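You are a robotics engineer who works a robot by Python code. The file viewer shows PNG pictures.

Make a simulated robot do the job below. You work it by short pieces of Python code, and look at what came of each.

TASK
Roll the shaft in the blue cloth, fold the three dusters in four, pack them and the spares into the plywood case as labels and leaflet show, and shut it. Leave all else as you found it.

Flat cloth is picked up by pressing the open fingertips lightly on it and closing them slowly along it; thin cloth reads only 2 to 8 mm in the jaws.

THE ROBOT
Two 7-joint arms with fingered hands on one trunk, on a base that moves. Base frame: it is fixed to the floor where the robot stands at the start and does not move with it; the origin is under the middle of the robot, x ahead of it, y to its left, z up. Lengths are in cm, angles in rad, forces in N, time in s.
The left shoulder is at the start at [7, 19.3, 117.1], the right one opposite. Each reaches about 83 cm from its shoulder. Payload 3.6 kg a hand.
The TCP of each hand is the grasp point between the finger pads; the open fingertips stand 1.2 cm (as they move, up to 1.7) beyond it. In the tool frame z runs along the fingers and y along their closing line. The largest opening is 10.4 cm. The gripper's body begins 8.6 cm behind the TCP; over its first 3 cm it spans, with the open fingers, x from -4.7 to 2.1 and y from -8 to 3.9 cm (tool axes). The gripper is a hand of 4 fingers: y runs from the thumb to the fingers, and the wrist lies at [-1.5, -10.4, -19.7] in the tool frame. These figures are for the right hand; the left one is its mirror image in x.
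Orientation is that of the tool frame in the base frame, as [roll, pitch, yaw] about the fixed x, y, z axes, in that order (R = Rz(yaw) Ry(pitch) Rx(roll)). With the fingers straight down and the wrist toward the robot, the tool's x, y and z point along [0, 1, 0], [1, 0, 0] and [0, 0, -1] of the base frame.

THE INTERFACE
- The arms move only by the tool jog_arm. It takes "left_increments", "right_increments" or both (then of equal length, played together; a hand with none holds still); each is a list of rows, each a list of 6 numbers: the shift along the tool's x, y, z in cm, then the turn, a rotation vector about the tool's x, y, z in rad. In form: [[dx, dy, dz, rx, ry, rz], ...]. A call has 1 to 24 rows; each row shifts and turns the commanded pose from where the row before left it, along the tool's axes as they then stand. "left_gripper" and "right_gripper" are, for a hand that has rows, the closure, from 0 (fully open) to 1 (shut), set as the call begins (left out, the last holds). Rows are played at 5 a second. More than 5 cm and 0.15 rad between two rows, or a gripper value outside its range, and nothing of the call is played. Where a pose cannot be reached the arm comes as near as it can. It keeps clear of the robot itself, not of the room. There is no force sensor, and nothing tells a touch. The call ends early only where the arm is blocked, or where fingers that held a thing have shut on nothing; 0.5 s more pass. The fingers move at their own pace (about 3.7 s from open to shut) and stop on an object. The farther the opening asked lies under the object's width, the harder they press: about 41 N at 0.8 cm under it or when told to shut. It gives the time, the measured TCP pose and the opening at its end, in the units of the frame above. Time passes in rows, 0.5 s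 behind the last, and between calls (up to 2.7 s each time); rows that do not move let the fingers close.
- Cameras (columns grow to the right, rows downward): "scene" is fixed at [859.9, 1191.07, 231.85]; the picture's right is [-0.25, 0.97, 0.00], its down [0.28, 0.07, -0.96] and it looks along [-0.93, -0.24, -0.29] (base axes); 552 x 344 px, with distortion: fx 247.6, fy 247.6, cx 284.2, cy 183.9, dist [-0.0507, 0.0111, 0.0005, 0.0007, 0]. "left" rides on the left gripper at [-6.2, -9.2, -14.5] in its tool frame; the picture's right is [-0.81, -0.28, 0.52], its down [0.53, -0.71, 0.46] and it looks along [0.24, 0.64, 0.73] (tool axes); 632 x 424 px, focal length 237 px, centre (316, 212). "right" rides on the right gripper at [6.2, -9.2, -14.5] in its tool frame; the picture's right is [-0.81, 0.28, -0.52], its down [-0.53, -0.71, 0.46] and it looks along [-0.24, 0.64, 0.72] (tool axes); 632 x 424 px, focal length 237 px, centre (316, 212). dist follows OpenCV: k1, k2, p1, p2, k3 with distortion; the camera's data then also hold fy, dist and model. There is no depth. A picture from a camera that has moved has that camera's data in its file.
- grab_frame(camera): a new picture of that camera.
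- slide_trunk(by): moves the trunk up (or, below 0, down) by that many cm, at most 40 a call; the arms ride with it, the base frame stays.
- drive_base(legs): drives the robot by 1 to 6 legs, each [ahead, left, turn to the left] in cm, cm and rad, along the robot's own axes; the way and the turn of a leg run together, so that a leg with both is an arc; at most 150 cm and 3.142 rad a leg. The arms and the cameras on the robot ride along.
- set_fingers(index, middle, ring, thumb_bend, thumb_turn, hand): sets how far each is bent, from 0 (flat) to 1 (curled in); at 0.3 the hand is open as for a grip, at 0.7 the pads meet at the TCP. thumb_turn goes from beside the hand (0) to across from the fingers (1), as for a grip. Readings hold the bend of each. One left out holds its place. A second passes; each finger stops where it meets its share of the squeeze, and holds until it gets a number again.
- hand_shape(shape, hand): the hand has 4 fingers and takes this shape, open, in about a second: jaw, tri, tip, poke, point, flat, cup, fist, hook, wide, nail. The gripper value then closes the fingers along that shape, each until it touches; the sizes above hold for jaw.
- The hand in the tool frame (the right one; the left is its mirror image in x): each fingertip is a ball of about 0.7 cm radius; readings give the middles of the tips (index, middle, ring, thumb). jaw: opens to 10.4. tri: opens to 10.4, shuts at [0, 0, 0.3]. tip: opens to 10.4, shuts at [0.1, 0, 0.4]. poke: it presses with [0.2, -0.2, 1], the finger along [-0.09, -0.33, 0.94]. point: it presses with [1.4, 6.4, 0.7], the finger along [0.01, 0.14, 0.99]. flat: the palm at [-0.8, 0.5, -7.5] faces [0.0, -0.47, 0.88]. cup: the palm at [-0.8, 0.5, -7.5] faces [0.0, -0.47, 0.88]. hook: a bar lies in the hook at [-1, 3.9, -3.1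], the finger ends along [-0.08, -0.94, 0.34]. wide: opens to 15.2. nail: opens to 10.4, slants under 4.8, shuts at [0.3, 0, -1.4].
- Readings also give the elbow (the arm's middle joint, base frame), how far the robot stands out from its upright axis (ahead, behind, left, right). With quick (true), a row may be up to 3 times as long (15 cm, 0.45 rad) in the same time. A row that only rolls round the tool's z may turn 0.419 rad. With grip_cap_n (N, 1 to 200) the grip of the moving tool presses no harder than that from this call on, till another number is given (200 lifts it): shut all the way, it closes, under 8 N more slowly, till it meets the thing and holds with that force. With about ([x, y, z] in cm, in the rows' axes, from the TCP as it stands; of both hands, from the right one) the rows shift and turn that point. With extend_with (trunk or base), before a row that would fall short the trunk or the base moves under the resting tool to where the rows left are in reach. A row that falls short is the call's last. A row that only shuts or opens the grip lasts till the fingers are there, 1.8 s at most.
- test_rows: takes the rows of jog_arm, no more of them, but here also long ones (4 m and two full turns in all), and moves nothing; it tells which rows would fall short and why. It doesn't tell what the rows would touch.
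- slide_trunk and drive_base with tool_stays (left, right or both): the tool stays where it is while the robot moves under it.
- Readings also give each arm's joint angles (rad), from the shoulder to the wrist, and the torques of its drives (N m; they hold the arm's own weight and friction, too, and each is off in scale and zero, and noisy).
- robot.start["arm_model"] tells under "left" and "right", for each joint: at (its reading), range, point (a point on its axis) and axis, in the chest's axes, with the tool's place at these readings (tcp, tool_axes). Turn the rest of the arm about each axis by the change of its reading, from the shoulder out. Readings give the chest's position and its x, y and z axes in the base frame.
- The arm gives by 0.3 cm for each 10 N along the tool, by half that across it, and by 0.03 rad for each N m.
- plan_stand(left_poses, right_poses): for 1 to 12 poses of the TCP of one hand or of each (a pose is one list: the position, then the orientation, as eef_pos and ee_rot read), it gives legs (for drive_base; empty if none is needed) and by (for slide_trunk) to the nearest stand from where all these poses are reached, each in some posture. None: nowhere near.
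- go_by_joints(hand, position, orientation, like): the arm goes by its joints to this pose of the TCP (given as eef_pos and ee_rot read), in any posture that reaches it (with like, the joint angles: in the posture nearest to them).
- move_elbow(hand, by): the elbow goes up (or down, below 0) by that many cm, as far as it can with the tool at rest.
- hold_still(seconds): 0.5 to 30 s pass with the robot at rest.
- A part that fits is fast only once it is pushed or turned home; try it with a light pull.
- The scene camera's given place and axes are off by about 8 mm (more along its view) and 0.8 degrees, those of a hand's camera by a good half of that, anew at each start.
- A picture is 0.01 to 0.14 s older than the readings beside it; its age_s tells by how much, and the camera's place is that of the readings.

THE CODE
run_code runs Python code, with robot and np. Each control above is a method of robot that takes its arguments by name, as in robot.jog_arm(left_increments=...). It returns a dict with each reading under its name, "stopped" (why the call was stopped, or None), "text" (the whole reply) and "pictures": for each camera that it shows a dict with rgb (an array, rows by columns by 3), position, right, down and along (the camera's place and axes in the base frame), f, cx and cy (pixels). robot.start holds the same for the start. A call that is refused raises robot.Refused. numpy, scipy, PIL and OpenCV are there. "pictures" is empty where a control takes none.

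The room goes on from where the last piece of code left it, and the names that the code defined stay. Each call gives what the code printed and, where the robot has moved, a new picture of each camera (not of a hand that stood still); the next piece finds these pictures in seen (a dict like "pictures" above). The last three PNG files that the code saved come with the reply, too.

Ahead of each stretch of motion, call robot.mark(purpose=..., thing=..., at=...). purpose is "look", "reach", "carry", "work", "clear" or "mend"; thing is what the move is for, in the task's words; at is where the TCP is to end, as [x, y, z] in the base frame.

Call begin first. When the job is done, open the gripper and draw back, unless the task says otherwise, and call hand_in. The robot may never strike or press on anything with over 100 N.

Request:
begin()

```text
The code runs in /workdir/runs/start0.
clock: 0.0
left_eef_pos: [28.97, 37.44, 124.38]
left_ee_rot: [-3.142, -0.002, 1.571]
left_width: 10.36
left_shape: jaw
left_bend: [0.3, 0.3, 0.3, 0.3, 0.97]
left_fingertips: [[-0.58, 5.8, 0.35], [1.06, 5.86, 0.36], [2.75, 6.02, 0.01], [0.03, -5.92, 0.22]]
left_joint angles: [1.539, 1.927, -0.126, 2.084, 2.004, -1.662, 0.438]
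left_joint torques: [1.1, 6.02, 4.71, -2.51, -0.27, 0.61, 0.07]
left_elbow: [-0.7, 48.6, 124.8]
right_eef_pos: [41.99, 0.61, 122.18]
right_ee_rot: [-3.142, 0.0, 1.571]
right_width: 10.36
right_shape: jaw
right_bend: [0.3, 0.3, 0.3, 0.3, 0.97]
right_fingertips: [[0.56, 5.81, 0.36], [-1.13, 5.94, 0.39], [-2.77, 5.93, 0.07], [-0.02, -5.9, 0.2]]
right_joint angles: [2.697, 0.41, -1.4, 1.911, -1.52, 1.731, -1.637]
right_joint torques: [11.21, 0.18, 4.61, -3.97, -0.44, -0.15, -0.05]
right_elbow: [30.6, -29.0, 135.2]
trunk travel left (down, up): [-40.4, 13.2]
robot x, y, heading: [0.22, -0.16, 0.001]
stands out: [50.0, 26.0, 56.0, 35.0]
chest position: [5.21, -0.0, 118.02]
chest axes: [[0.8836, 0.0, -0.4683], [0.0, 1.0, 0.0], [0.4683, 0.0, 0.8836]]
at 0 s; pictures: scene, right, left
```

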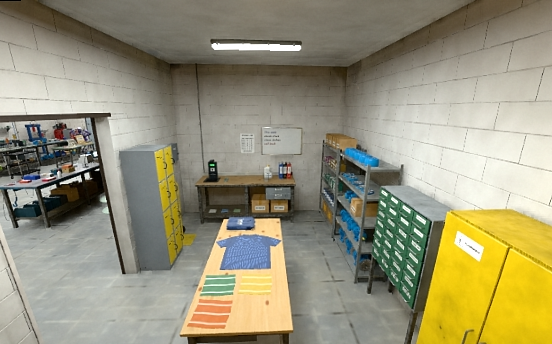

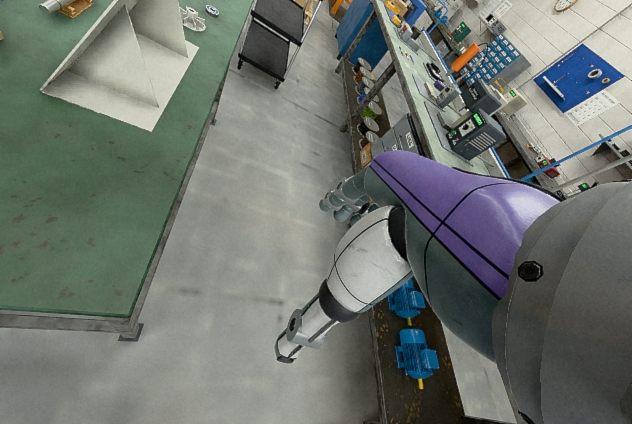

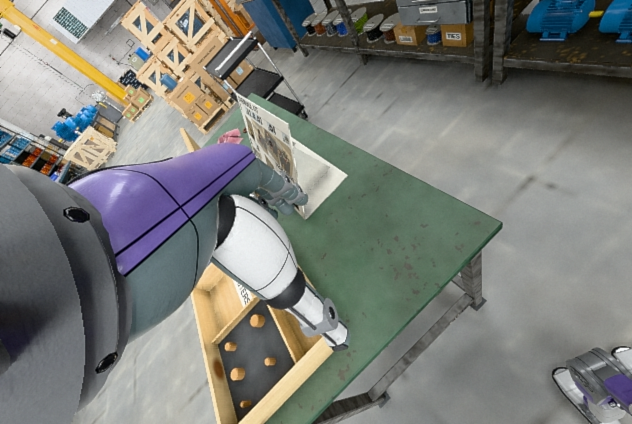

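```python
from PIL import Image
import cv2, os
print(robot.start.keys())
for k,v in robot.start.items():
    if k not in ('pictures','text'): print(k, v)
P=robot.start['pictures']
for k,v in P.items():
    print(k,{a:b for a,b in v.items() if a!='rgb'})
def save(rgb,name,s=2,box=None):
    im=Image.fromarray(np.asarray(rgb).astype(np.uint8))
    if box: im=im.crop(box)
    im=im.resize((int(im.width*s),int(im.height*s)),Image.LANCZOS)
    im.save(name)
save(P['scene']['rgb'],'a.png',3)
save(P['left']['rgb'],'b.png',2.5)
save(P['right']['rgb'],'c.png',2.5)
```

```text
dict_keys(['stopped', 'text', 'clock', 'left_eef_pos', 'left_ee_rot', 'left_width', 'left_shape', 'left_bend', 'left_fingertips', 'left_joint angles', 'left_joint torques', 'left_elbow', 'right_eef_pos', 'right_ee_rot', 'right_width', 'right_shape', 'right_bend', 'right_fingertips', 'right_joint angles', 'right_joint torques', 'right_elbow', 'trunk travel left (down, up)', 'robot x, y, heading', 'stands out', 'chest position', 'chest axes', 'pictures', 'arm_model'])
stopped None
clock 0.0
left_eef_pos [28.97, 37.44, 124.38]
left_ee_rot [-3.142, -0.002, 1.571]
left_width 10.36
left_shape jaw
left_bend [0.3, 0.3, 0.3, 0.3, 0.97]
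left_fingertips [[-0.58, 5.8, 0.35], [1.06, 5.86, 0.36], [2.75, 6.02, 0.01], [0.03, -5.92, 0.22]]
left_joint angles [1.539, 1.927, -0.126, 2.084, 2.004, -1.662, 0.438]
left_joint torques [1.1, 6.02, 4.71, -2.51, -0.27, 0.61, 0.07]
left_elbow [-0.7, 48.6, 124.8]
right_eef_pos [41.99, 0.61, 122.18]
right_ee_rot [-3.142, 0.0, 1.571]
right_width 10.36
right_shape jaw
right_bend [0.3, 0.3, 0.3, 0.3, 0.97]
right_fingertips [[0.56, 5.81, 0.36], [-1.13, 5.94, 0.39], [-2.77, 5.93, 0.07], [-0.02, -5.9, 0.2]]
right_joint angles [2.697, 0.41, -1.4, 1.911, -1.52, 1.731, -1.637]
right_joint torques [11.21, 0.18, 4.61, -3.97, -0.44, -0.15, -0.05]
right_elbow [30.6, -29.0, 135.2]
trunk travel left (down, up) [-40.4, 13.2]
robot x, y, heading [0.22, -0.16, 0.001]
stands out [50.0, 26.0, 56.0, 35.0]
chest position [5.21, -0.0, 118.02]
chest axes [[0.8836, 0.0, -0.4683], [0.0, 1.0, 0.0], [0.4683, 0.0, 0.8836]]
arm_model {'left': {'at': [1.53973, 1.92702, -0.12654, 2.08445, 2.00381, -1.66173, 0.4372], 'range': [[-1.15192, 2.96706], [-0.40143, 2.56563], [-2.56563, 2.56563], [0.03491, 2.51327], [-2.86234, 2.86234], [-2.00713, 2.00713], [-3.00197, 3.00197]], 'point': [[2.0, 12.46, 0.0], [2.0, 19.26, 0.0], [-1.26, 28.03, 0.1], [-8.44, 48.63, 3.22], [-6.34, 47.18, 12.54], [-0.45, 38.91, 29.29], [4.53, 38.92, 26.95]], 'axis': [[0.0, -1.0, 0.0], [0.031, 0.0, 0.9995], [0.3485, -0.9372, -0.0108], [0.9254, 0.3459, -0.1549], [-0.301, 0.4222, -0.8551], [-0.1792, -0.9057, -0.3842], [-0.9055, -0.0009, 0.4244]], 'slides': [False, False, False, False, False, False, False], 'tcp': [18.01, 37.44, 16.74], 'tool_axes': [[-0.0006, 1.0, 0.0008], [0.8839, 0.0001, 0.4677], [0.4677, 0.001, -0.8839]]}, 'right': {'at': [2.69618, 0.40945, -1.39906, 1.91061, -1.52071, 1.73172, -1.63712], 'range': [[-1.15192, 2.96706],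 [-0.40143, 2.56563], [-2.56563, 2.56563], [0.03491, 2.51327], [-2.86234, 2.86234], [-2.00713, 2.00713], [-3.00197, 3.00197]], 'point': [[2.0, -12.46, 0.0], [2.0, -19.26, 0.0], [5.7, -22.99, 7.75], [14.37, -29.05, 27.07], [14.39, -20.19, 30.94], [12.08, -0.9, 33.43], [17.06, -0.9, 31.1]], 'axis': [[0.0, -1.0, 0.0], [0.9024, 0.0, -0.4309], [0.3952, -0.3982, 0.8278], [-0.9185, -0.1568, 0.3631], [-0.1178, 0.9849, 0.1273], [-0.4231, 0.0662, -0.9036], [0.9056, 0.0004, -0.4241]], 'slides': [False, False, False, False, False, False, False], 'tcp': [30.55, 0.61, 20.89], 'tool_axes': [[-0.0004, 1.0, 0.0002], [0.8837, 0.0003, 0.4681], [0.4681, 0.0003, -0.8837]]}}
scene {'position': array([ 859.9 , 1191.07,  231.85]), 'right': array([-0.246 ,  0.9693,  0.    ]), 'down': array([ 0.285 ,  0.0723, -0.9558]), 'along': array([-0.9264, -0.2351, -0.2941]), 'f': 247.6, 'cx': 284.2, 'cy': 183.9, 'fy': 247.6, 'dist': array([-0.0507,  0.0111,  0.0005,  0.0007,  0.    ]), 'model': 'radial', 'age_s': 0.122}
right {'position': array([ 32.88,   6.84, 136.73]), 'right': array([ 0.2752, -0.8108,  0.5166]), 'down': array([-0.713 , -0.5325, -0.4561]), 'along': array([ 0.6449, -0.2428, -0.7246]), 'f': 236.6, 'cx': 316.0, 'cy': 212.0, 'age_s': 0.116}
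left {'position': array([ 19.73,  31.19, 138.85]), 'right': array([-0.275 , -0.8096, -0.5187]), 'down': array([-0.7134,  0.5335, -0.4543]), 'along': array([ 0.6445,  0.245 , -0.7243]), 'f': 236.6, 'cx': 316.0, 'cy': 212.0, 'age_s': 0.112}
at 0 s; pictures: a.png, b.png, c.png
```

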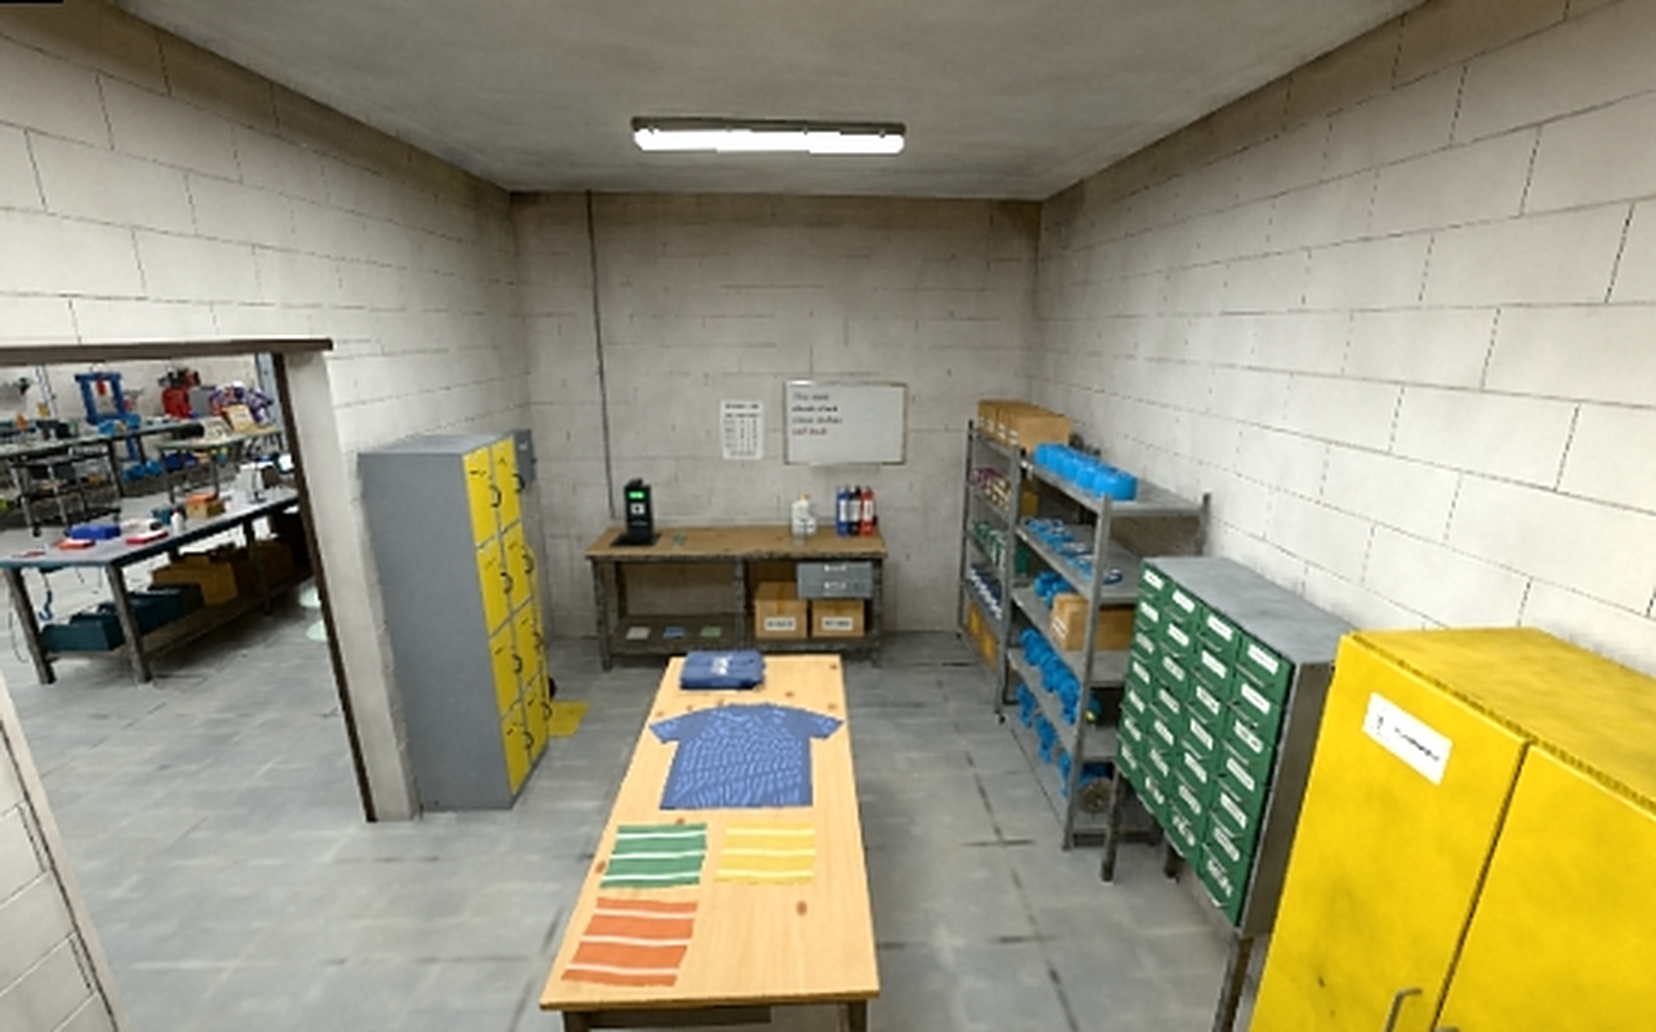

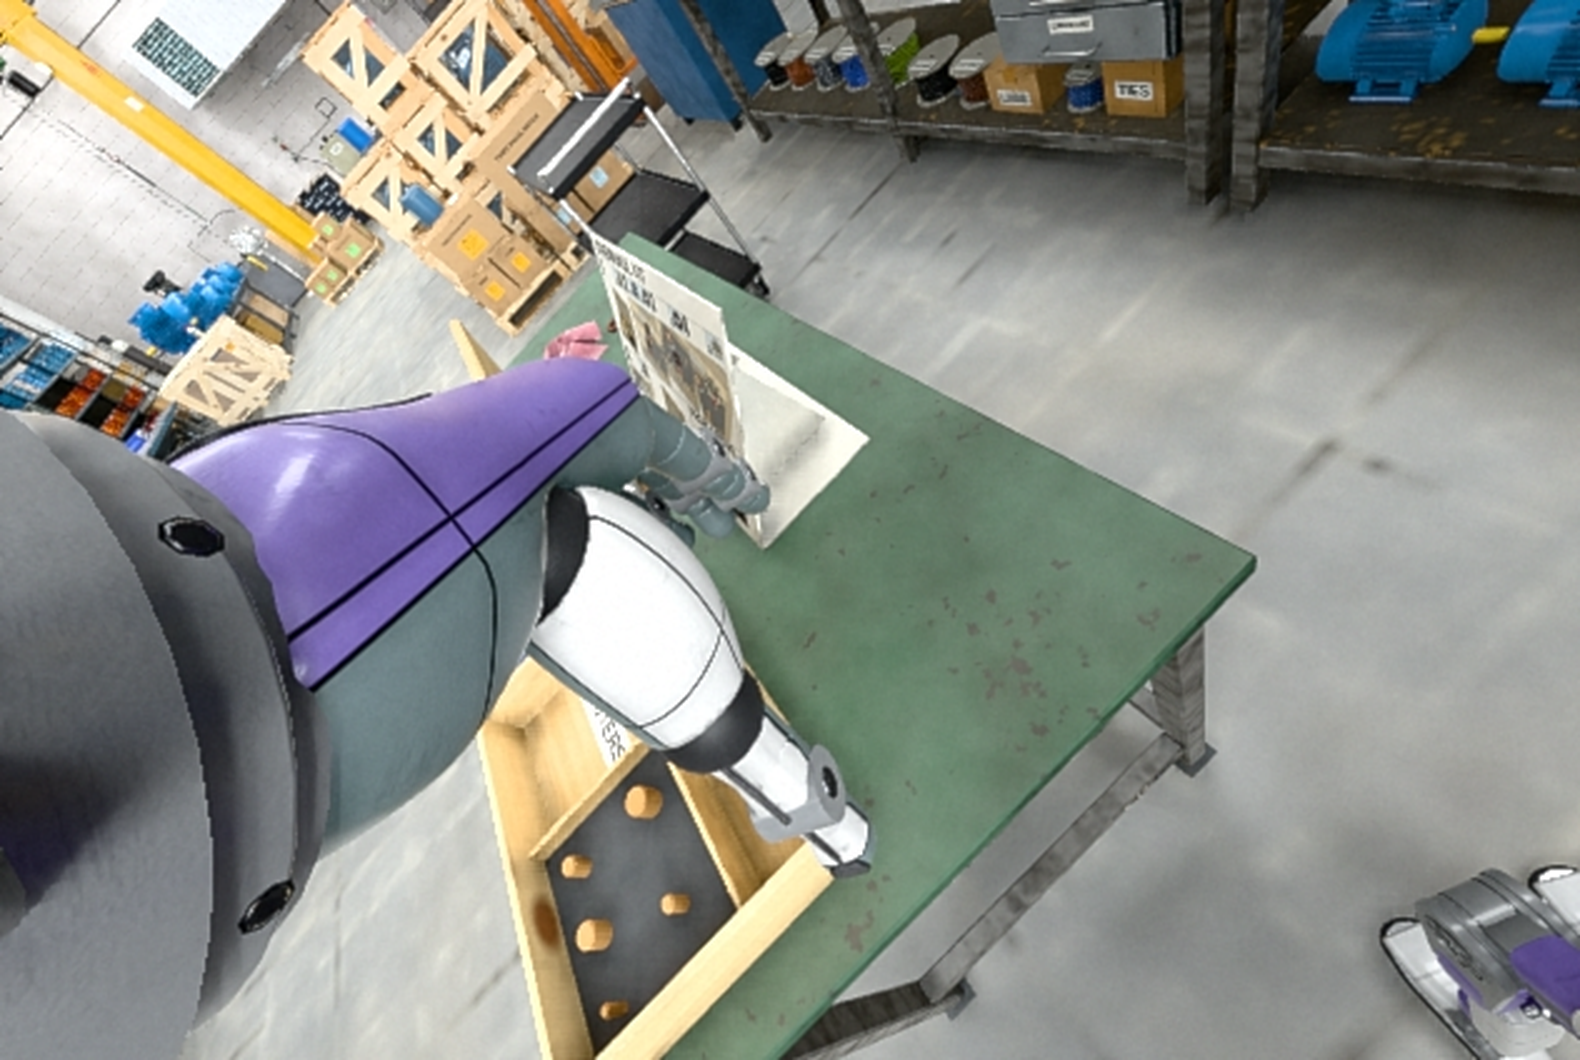

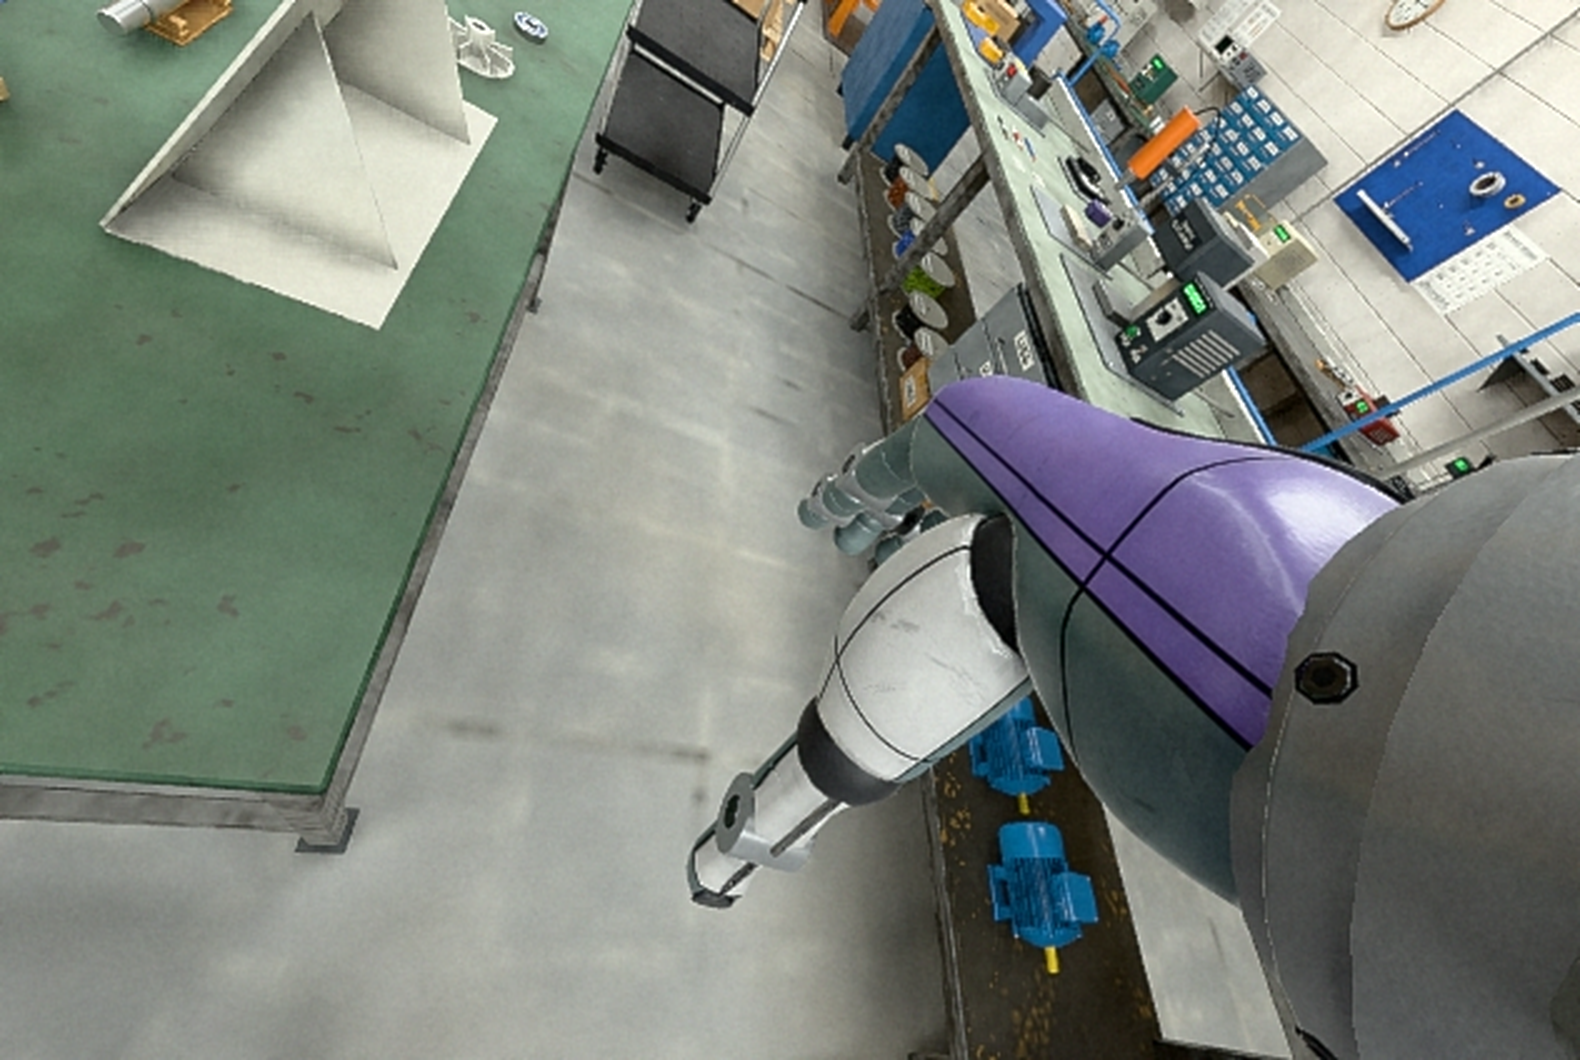

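```python
from scipy.spatial.transform import Rotation as Rot
def ray(c,u,v):
    x=(u-c['cx'])/c['f']; y=(v-c['cy'])/c.get('fy',c['f'])
    if 'dist' in c:
        K=np.array([[c['f'],0,c['cx']],[0,c['fy'],c['cy']],[0,0,1]])
        x,y=cv2.undistortPoints(np.array([[[u,v]]],float),K,np.array(c['dist']))[0,0]
    d=np.array(c['along'])+x*np.array(c['right'])+y*np.array(c['down'])
    return np.array(c['position'],float),d/np.linalg.norm(d)
def onz(c,u,v,z):
    o,d=ray(c,u,v); return o+d*(z-o[2])/d[2]
def tri(obs):
    A=np.zeros((3,3));b=np.zeros(3);rs=[]
    for c,u,v in obs:
        o,d=ray(c,u,v);M=np.eye(3)-np.outer(d,d);A+=M;b+=M@o;rs.append((o,M))
    p=np.linalg.solve(A,b)
    return p.round(2),[round(float(np.linalg.norm(M@(p-o))),2) for o,M in rs]
def proj(c,p):
    q=np.atleast_2d(p)-np.array(c['position'])
    z=q@c['along']; 
    return np.stack([c['cx']+c['f']*(q@c['right'])/z, c['cy']+c['f']*(q@c['down'])/z],-1)
L0,R0,S0=P['left'],P['right'],P['scene']
print('corner',tri([(L0,1255/2.5,557/2.5),(R0,322/2.5,785/2.5)]))
print('stand',tri([(L0,868/2.5,437/2.5),(R0,380/2.5,328/2.5)]))
print('stand',tri([(L0,765/2.5,546/2.5),(R0,102/2.5,230/2.5)]))
print('foot',tri([(L0,1195/2.5,775/2.5),(R0,345/2.5,850/2.5)]))
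def topview(c,z,x0,x1,y0,y1,s=8,mask=None):
    # image: up = +x, left = +y
    xs=np.arange(x1,x0,-1/s); ys=np.arange(y1,y0,-1/s)
    X,Y=np.meshgrid(xs,ys,indexing='ij')
    pts=np.stack([X,Y,np.full_like(X,z)],-1).reshape(-1,3)
    q=pts-np.array(c['position']); zz=q@c['along']
    uv=proj(c,pts); uv[zz<=0]=-10
    uv=uv.reshape(X.shape+(2,)).astype(np.float32)
    return cv2.remap(np.asarray(c['rgb']).astype(np.uint8),uv[...,0],uv[...,1],cv2.INTER_CUBIC)
save(P['scene']['rgb'],'a.png',10,(0,110,110,220))
```

```text
corner (array([37.97, 13.7 , 84.55]), [0.44, 0.44])
stand (array([72.14, 34.96, 85.54]), [0.63, 0.63])
stand (array([65.24, 52.12, 86.59]), [0.85, 0.85])
foot (array([ 40.9 ,  17.94, -38.49]), [1.58, 1.58])
at 0 s; pictures: a.png
```

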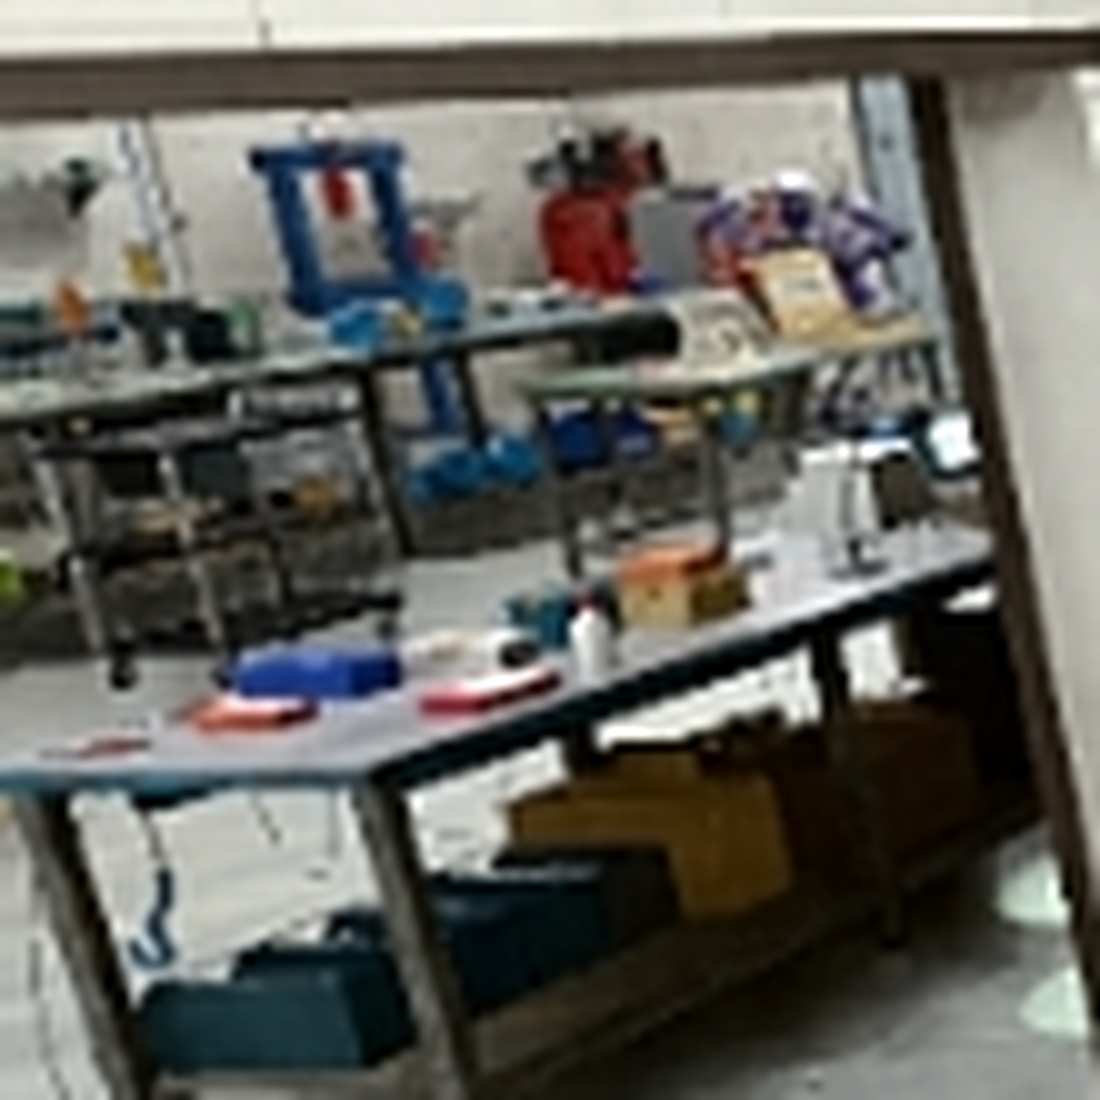

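```python
def grid(im,x0,x1,y0,y1,s,step=10):
    im=im.copy()
    for x in np.arange(np.ceil(x0/step)*step,x1,step):
        r=int((x1-x)*s); cv2.line(im,(0,r),(12,r),(255,0,0),1); cv2.putText(im,f'{x:.0f}',(14,r+4),0,0.4,(255,0,0),1)
        for y in np.arange(np.ceil(y0/step)*step,y1,step):
            cv2.circle(im,(int((y1-y)*s),r),1,(255,0,0),-1)
    for y in np.arange(np.ceil(y0/step)*step,y1,step):
        c=int((y1-y)*s); cv2.line(im,(c,0),(c,12),(255,0,0),1); cv2.putText(im,f'{y:.0f}',(c-8,24),0,0.4,(255,0,0),1)
    return im
def tv(c,z,x0,x1,y0,y1,s,name=None,step=10):
    im=grid(topview(c,z,x0,x1,y0,y1,s),x0,x1,y0,y1,s,step)
    if name: Image.fromarray(im).save(name)
    return im
a=tv(L0,85,0,220,-20,140,4);b=tv(R0,85,0,220,-20,140,4)
Image.fromarray(np.hstack([a,b])).save('a.png')
a=tv(L0,0,-100,500,-300,400,1.2,step=50);b=tv(R0,0,-100,500,-300,400,1.2,step=50)
Image.fromarray(np.hstack([a,b])).save('b.png')
for uv in [(20,320),(628,235),(780,1050)]:
    print(onz(L0,uv[0]/2.5,uv[1]/2.5,85))
```

```text
[-582.85943043 -501.21665584   85.        ]
[182.58496479  61.57122667  85.        ]
[20.79183653 66.33755465 85.        ]
at 0 s; pictures: a.png, b.png
```

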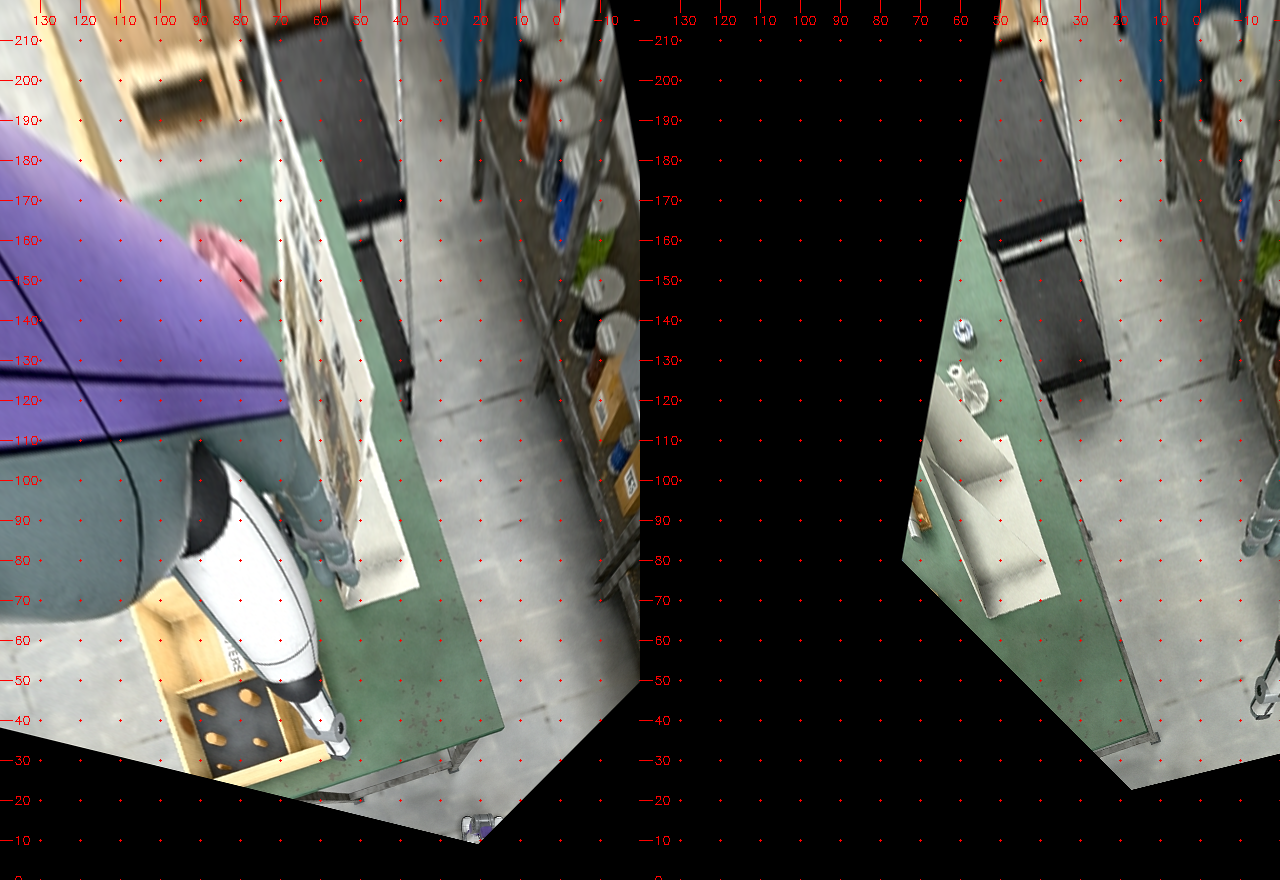

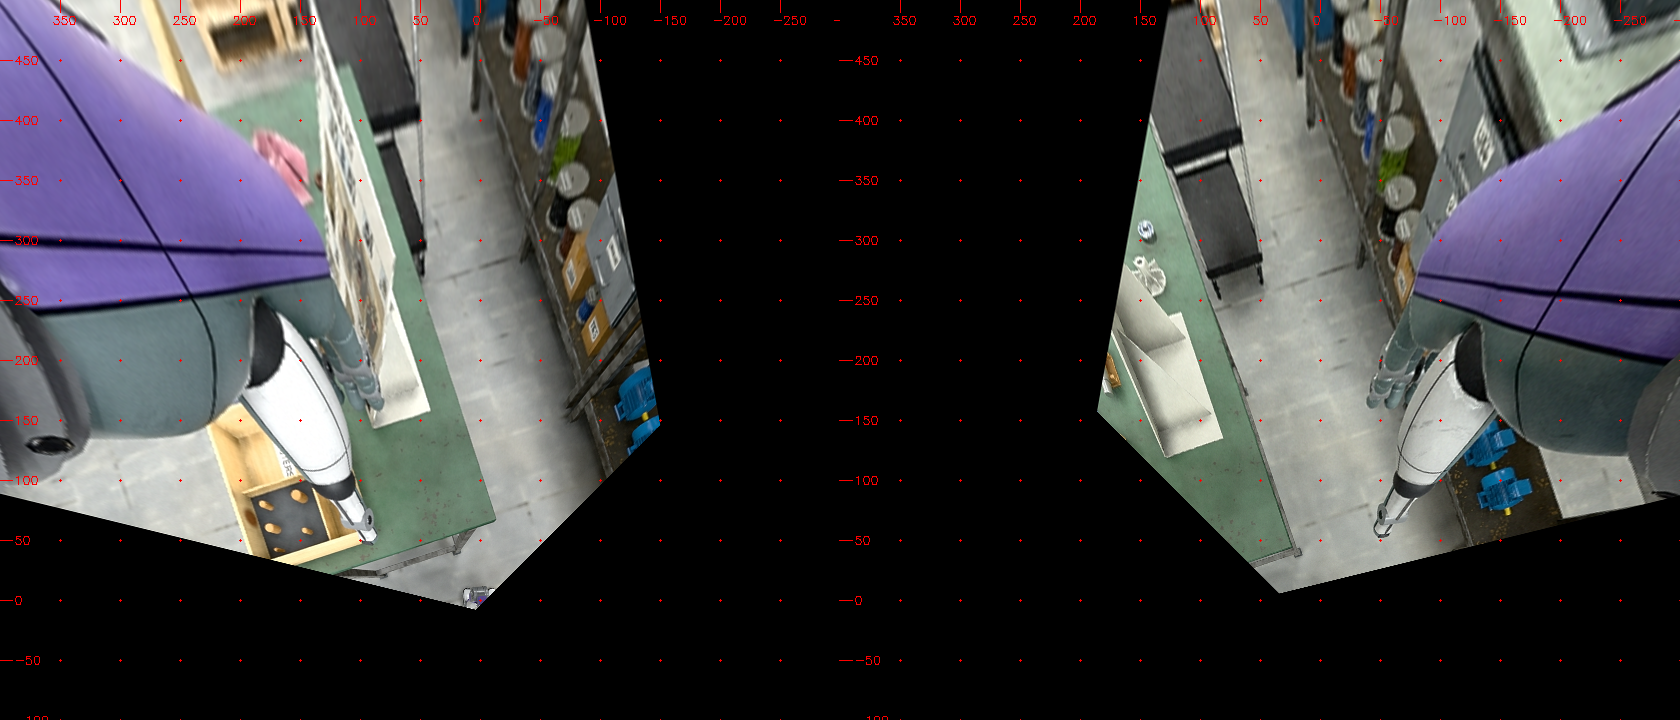

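```python
LOG=[]
ST=dict(robot.start)
def upd(r):
    global ST
    for k,v in r.items():
        if k not in ('pictures','text'): ST[k]=v
    if r.get('stopped'): print('STOPPED:',r['stopped'])
    return r
def show():
    for k in ['clock','robot x, y, heading','left_eef_pos','left_ee_rot','left_width','right_eef_pos','right_ee_rot','right_width','trunk travel left (down, up)','stands out']:
        print(k,ST.get(k))
robot.mark(purpose='reach',thing='the bench with the shaft and the blue cloth',at=[-30,35,124])
r=upd(robot.drive_base(legs=[[-6,2,1.35]]))
print(r['text'])
print(r['pictures'].keys())
```

```text
clock: 4.0
left_eef_pos: [-35.21, 34.8, 124.36]
left_ee_rot: [-3.141, 0.0, 2.909]
left_width: 10.36
left_shape: jaw
left_bend: [0.3, 0.3, 0.3, 0.3, 0.97]
left_fingertips: [[-0.58, 5.8, 0.35], [1.06, 5.86, 0.36], [2.75, 6.02, 0.01], [0.03, -5.92, 0.22]]
left_joint angles: [1.539, 1.927, -0.126, 2.084, 2.004, -1.662, 0.436]
left_joint torques: [0.76, 6.39, 4.82, -2.51, -0.27, 0.61, 0.06]
left_elbow: [-52.9, 8.5, 124.8]
right_eef_pos: [3.62, 38.99, 122.18]
right_ee_rot: [-3.142, 0.0, 2.909]
right_width: 10.36
right_shape: jaw
right_bend: [0.3, 0.3, 0.3, 0.3, 0.97]
right_fingertips: [[0.56, 5.81, 0.36], [-1.13, 5.94, 0.39], [-2.77, 5.93, 0.07], [-0.02, -5.9, 0.2]]
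right_joint angles: [2.697, 0.41, -1.4, 1.911, -1.52, 1.731, -1.637]
right_joint torques: [10.91, 0.47, 4.51, -4.08, -0.42, -0.15, -0.05]
right_elbow: [29.9, 21.1, 135.2]
trunk travel left (down, up): [-40.4, 13.2]
robot x, y, heading: [-5.56, -1.81, 1.334]
stands out: [50.0, 26.0, 56.0, 35.0]
chest position: [-4.25, 3.06, 118.03]
chest axes: [[0.2035, 0.8598, -0.4683], [-0.9731, 0.2302, -0.0002], [0.1076, 0.4558, 0.8836]]
dict_keys([])
at 4 s; pictures: scene, right, left
```

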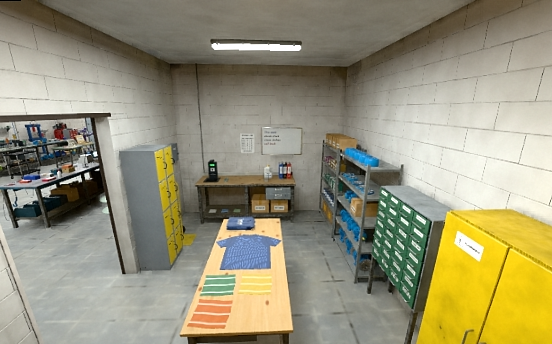

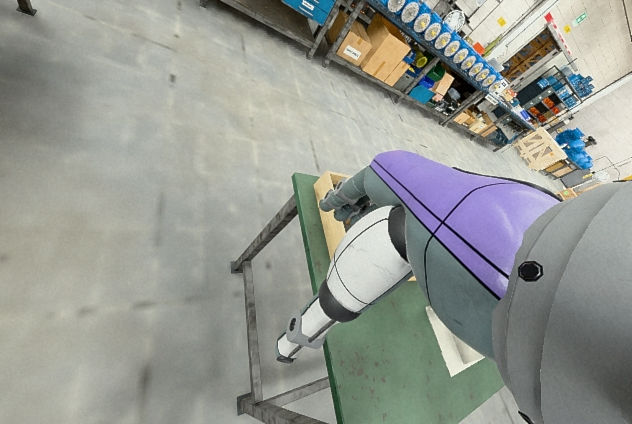

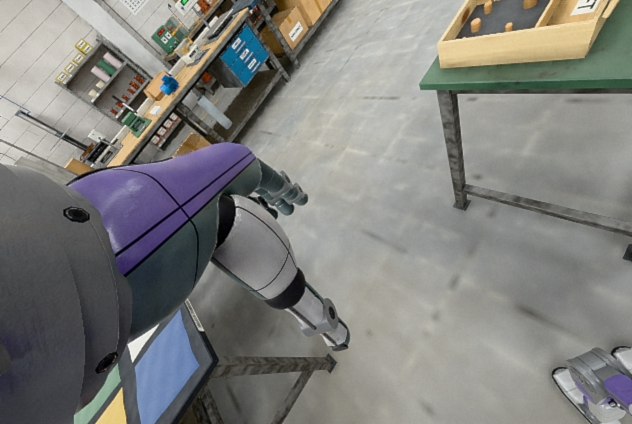

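```python
def snap():
    return {k:dict(v) for k,v in seen.items()}
V1=snap()
save(V1['left']['rgb'],'a.png',2.5)
save(V1['right']['rgb'],'b.png',2.5)
a=tv(V1['left'],0,-250,350,-100,450,1.4,step=50);b=tv(V1['right'],0,-250,350,-100,450,1.4,step=50)
Image.fromarray(np.hstack([a,b])).save('c.png')
print('front corner',tri([(V1['left'],420,84),(V1['right'],293,174)]))
print('foot',onz(V1['left'],461,207,0),onz(V1['right'],237,267,0))
print('foot2',onz(V1['left'],330,365,0),onz(V1['left'],219,360,85),onz(V1['left'],219,360,75))
```

```text
front corner (array([13.35, 82.85, 85.93]), [0.75, 0.75])
foot [18.45399608 80.61702735  0.        ] [20.57118882 79.86212303  0.        ]
foot2 [-95.81426016  62.45998468   0.        ] [-86.26117423  59.07415074  85.        ] [-96.46566341  65.50203388  75.        ]
at 4 s; pictures: a.png, b.png, c.png
```

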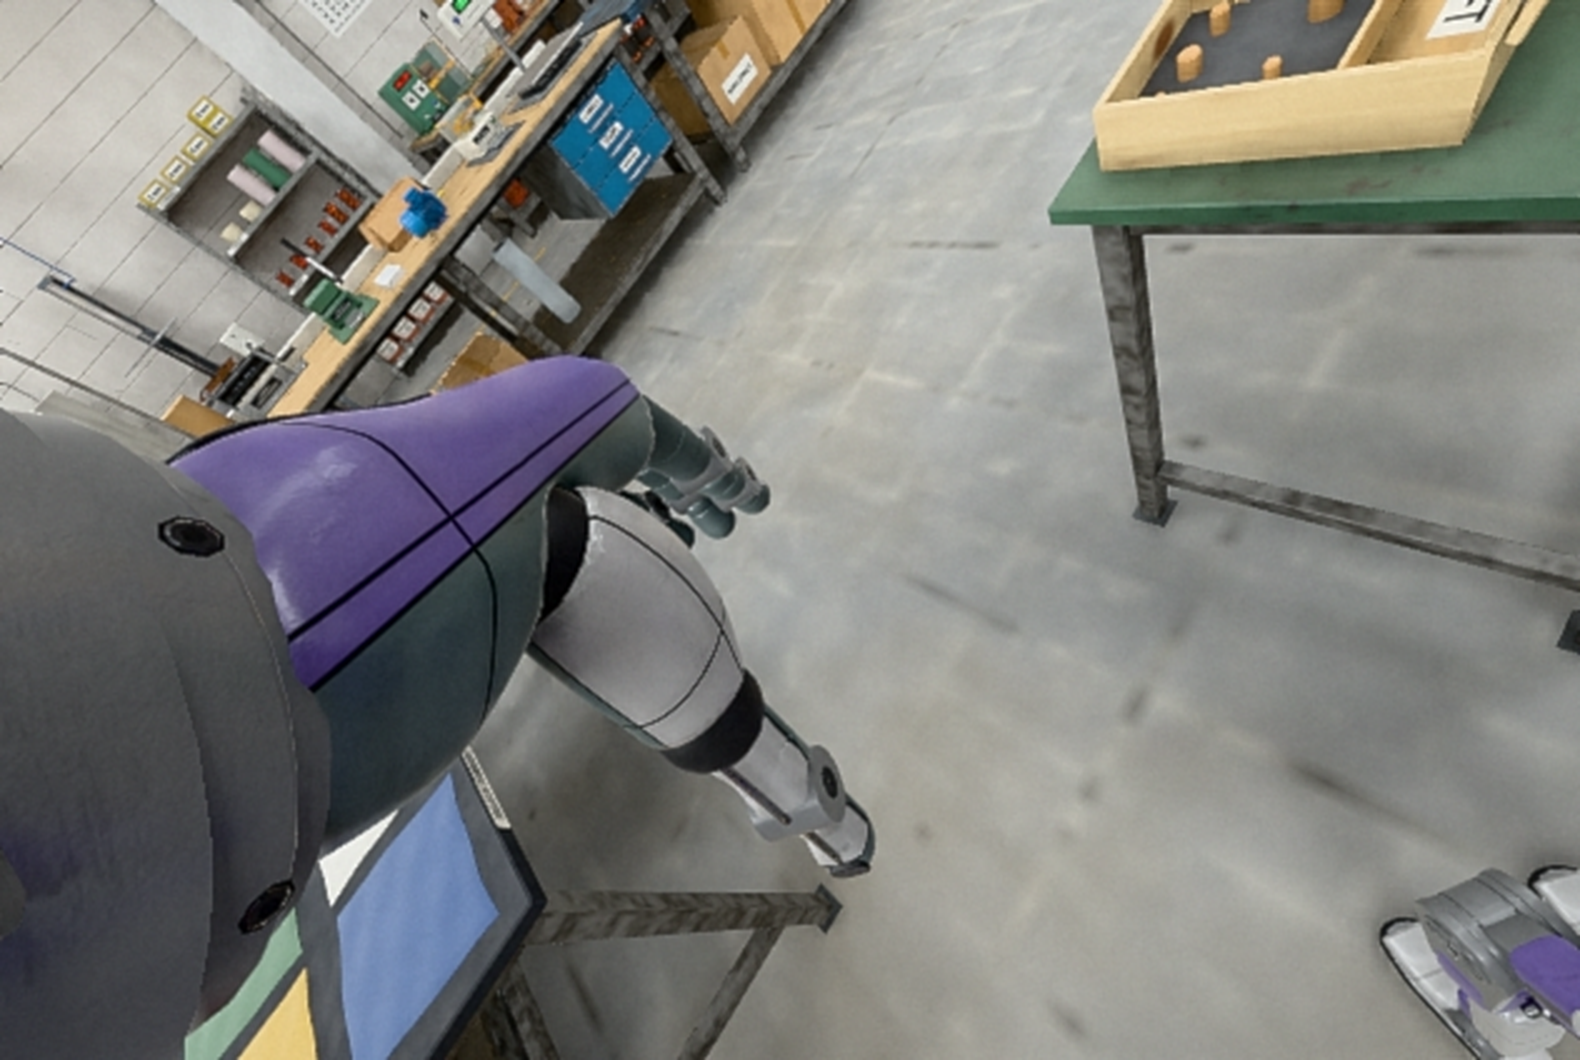

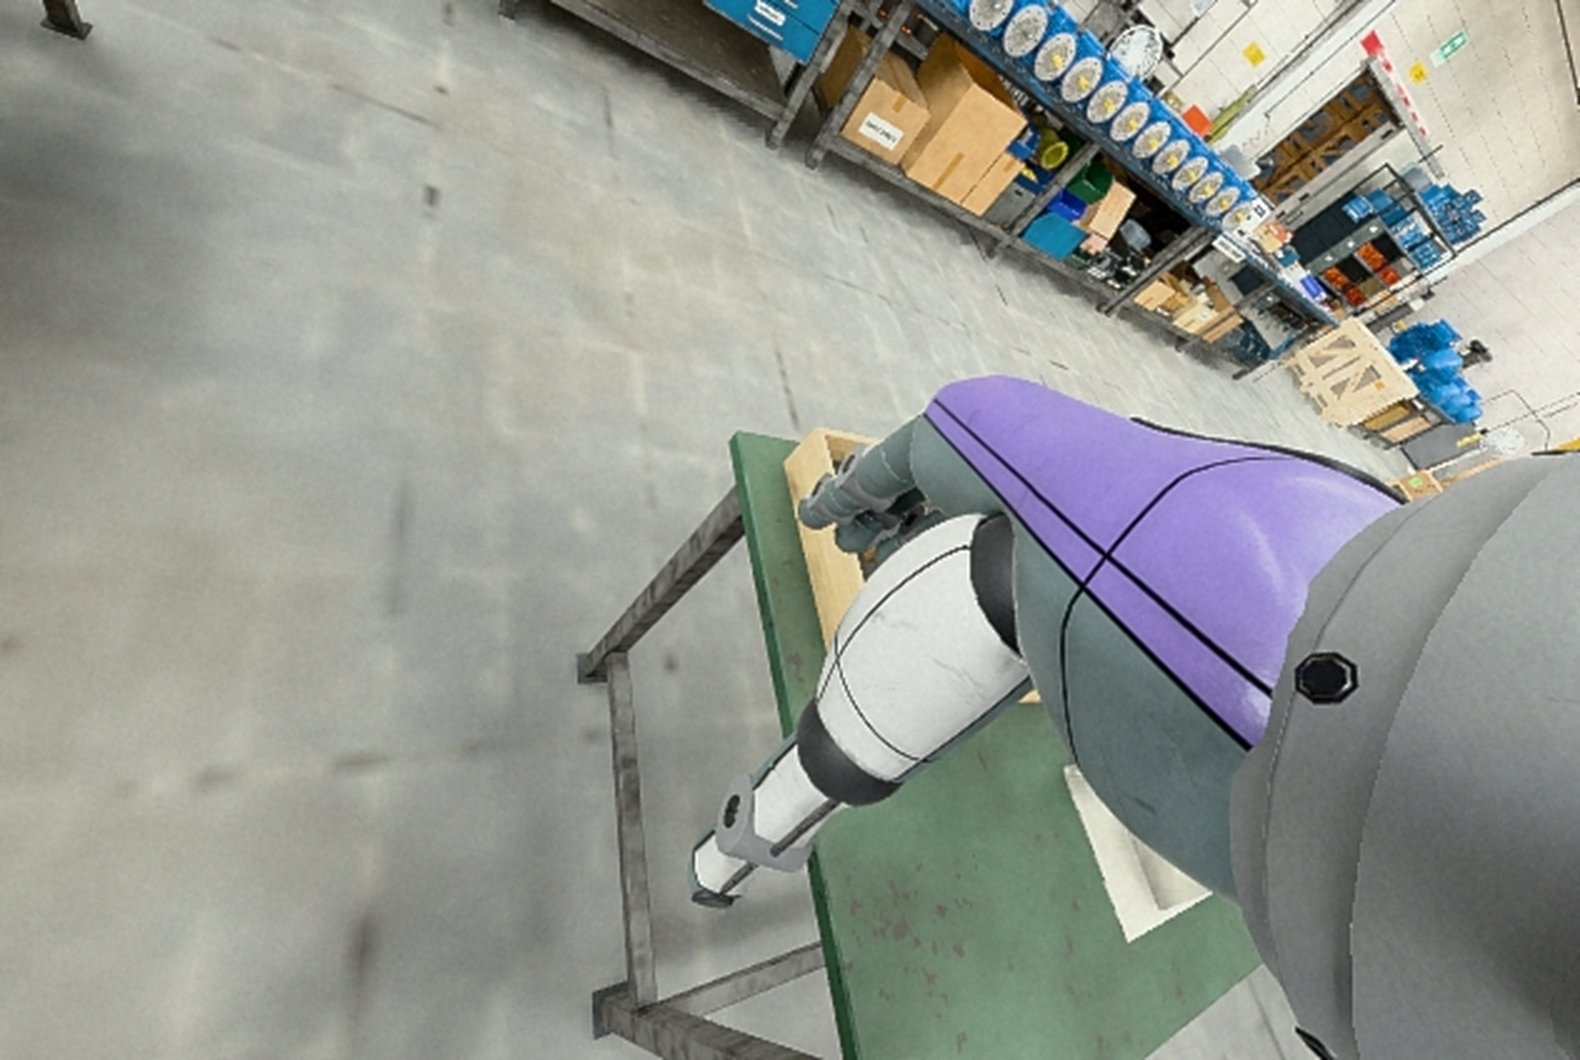

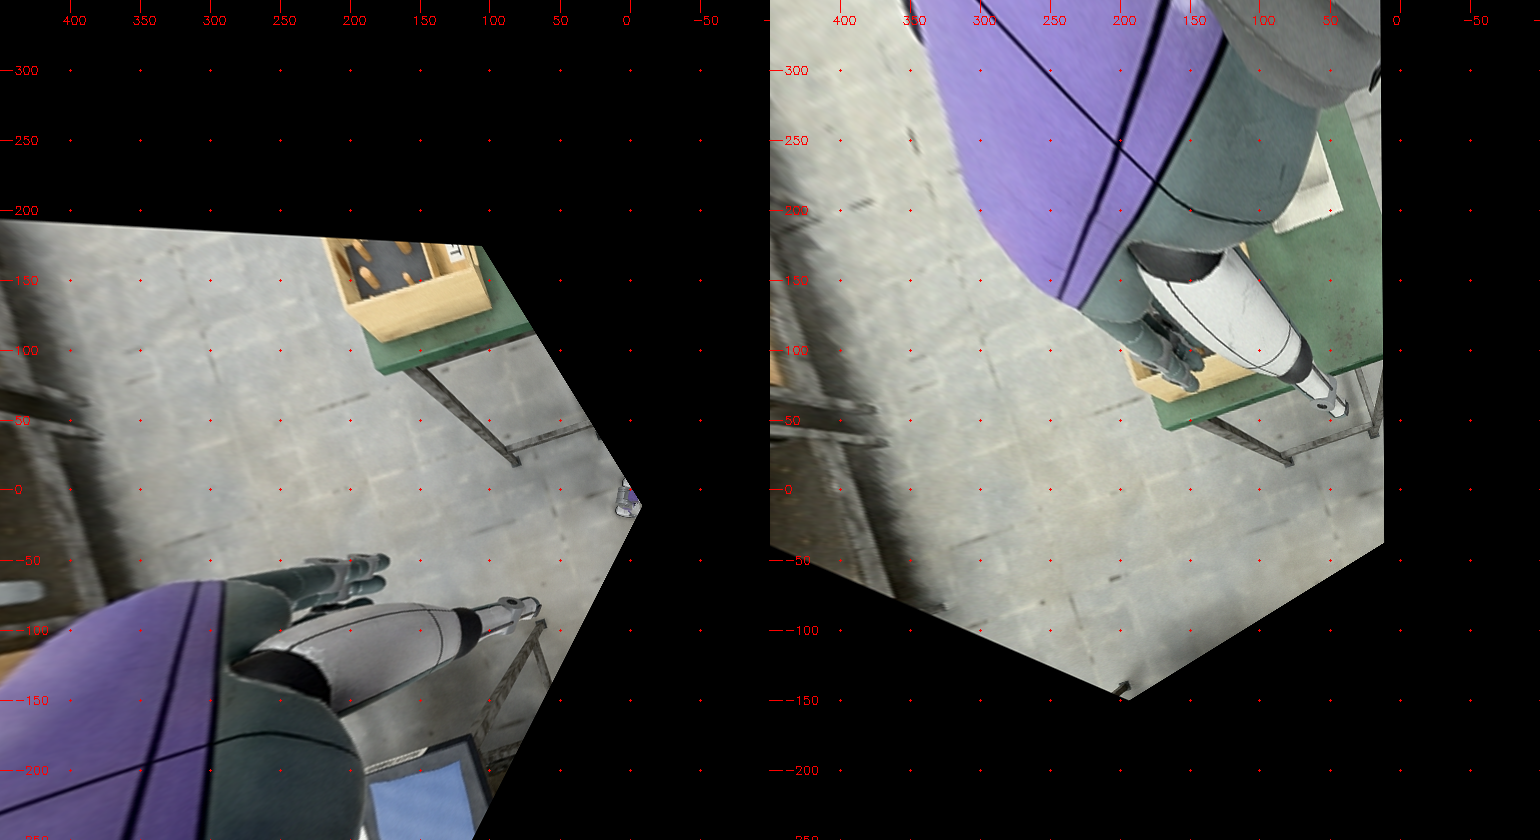

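```python
TH=np.radians(19.0)
RW=Rot.from_euler('z',TH).as_matrix()   # room(u,v,z) -> base
def W(p): return RW@np.array(p,float)
def U(p): return RW.T@np.array(p,float)
def wrap(a): return (a+np.pi)%(2*np.pi)-np.pi
def legs_to(wps):
    x,y,h=ST['robot x, y, heading']; out=[]
    for (u,v,hd) in wps:
        p=W([u,v,0]); H=np.radians(hd)+TH
        th=wrap(H-h)
        d=np.array([[np.cos(h),np.sin(h)],[-np.sin(h),np.cos(h)]])@(p[:2]-[x,y])
        if abs(th)>1e-4:
            V=np.array([[np.sin(th),-(1-np.cos(th))],[1-np.cos(th),np.sin(th)]])/th
            d=np.linalg.solve(V,d)
        out.append([float(d[0]),float(d[1]),float(th)]); x,y,h=p[0],p[1],H
    return out
def base():
    x,y,h=ST['robot x, y, heading']; p=U([x,y,0]); return np.array([p[0],p[1],np.degrees(wrap(h-TH))]).round(1)
def camU(c):
    d=dict(c)
    for k in ('position','right','down','along'): d[k]=U(c[k])
    return d
def snap(): return {k:camU(v) for k,v in seen.items()}
def pathU(legs):
    u,v,h=base(); h=np.radians(h); pts=[]
    for l in legs:
        for i in range(50):
            h+=l[2]/100; u+=(l[0]*np.cos(h)-l[1]*np.sin(h))/50; v+=(l[0]*np.sin(h)+l[1]*np.cos(h))/50; h+=l[2]/100
            if i%10==9: pts.append([u,v,np.degrees(h)])
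    return np.round(pts)
print(base())
lg=legs_to([(-12,112,90)]); print(lg,pathU(lg))
robot.mark(purpose='reach',thing='the bench with the shaft',at=list(W([-12,154,122])))
r=upd(robot.drive_base(legs=lg)); print(base())
```

```text
[-5.8  0.1 57.4]
[[107.123154096673, 37.789884962006774, 0.5684088846738193]] [[ -2.  22.  64.]
 [ -1.  45.  70.]
 [ -2.  68.  77.]
 [ -6.  90.  83.]
 [-12. 112.  90.]]
[-12.6 111.7  90.3]
at 10 s; pictures: scene, right, left
```

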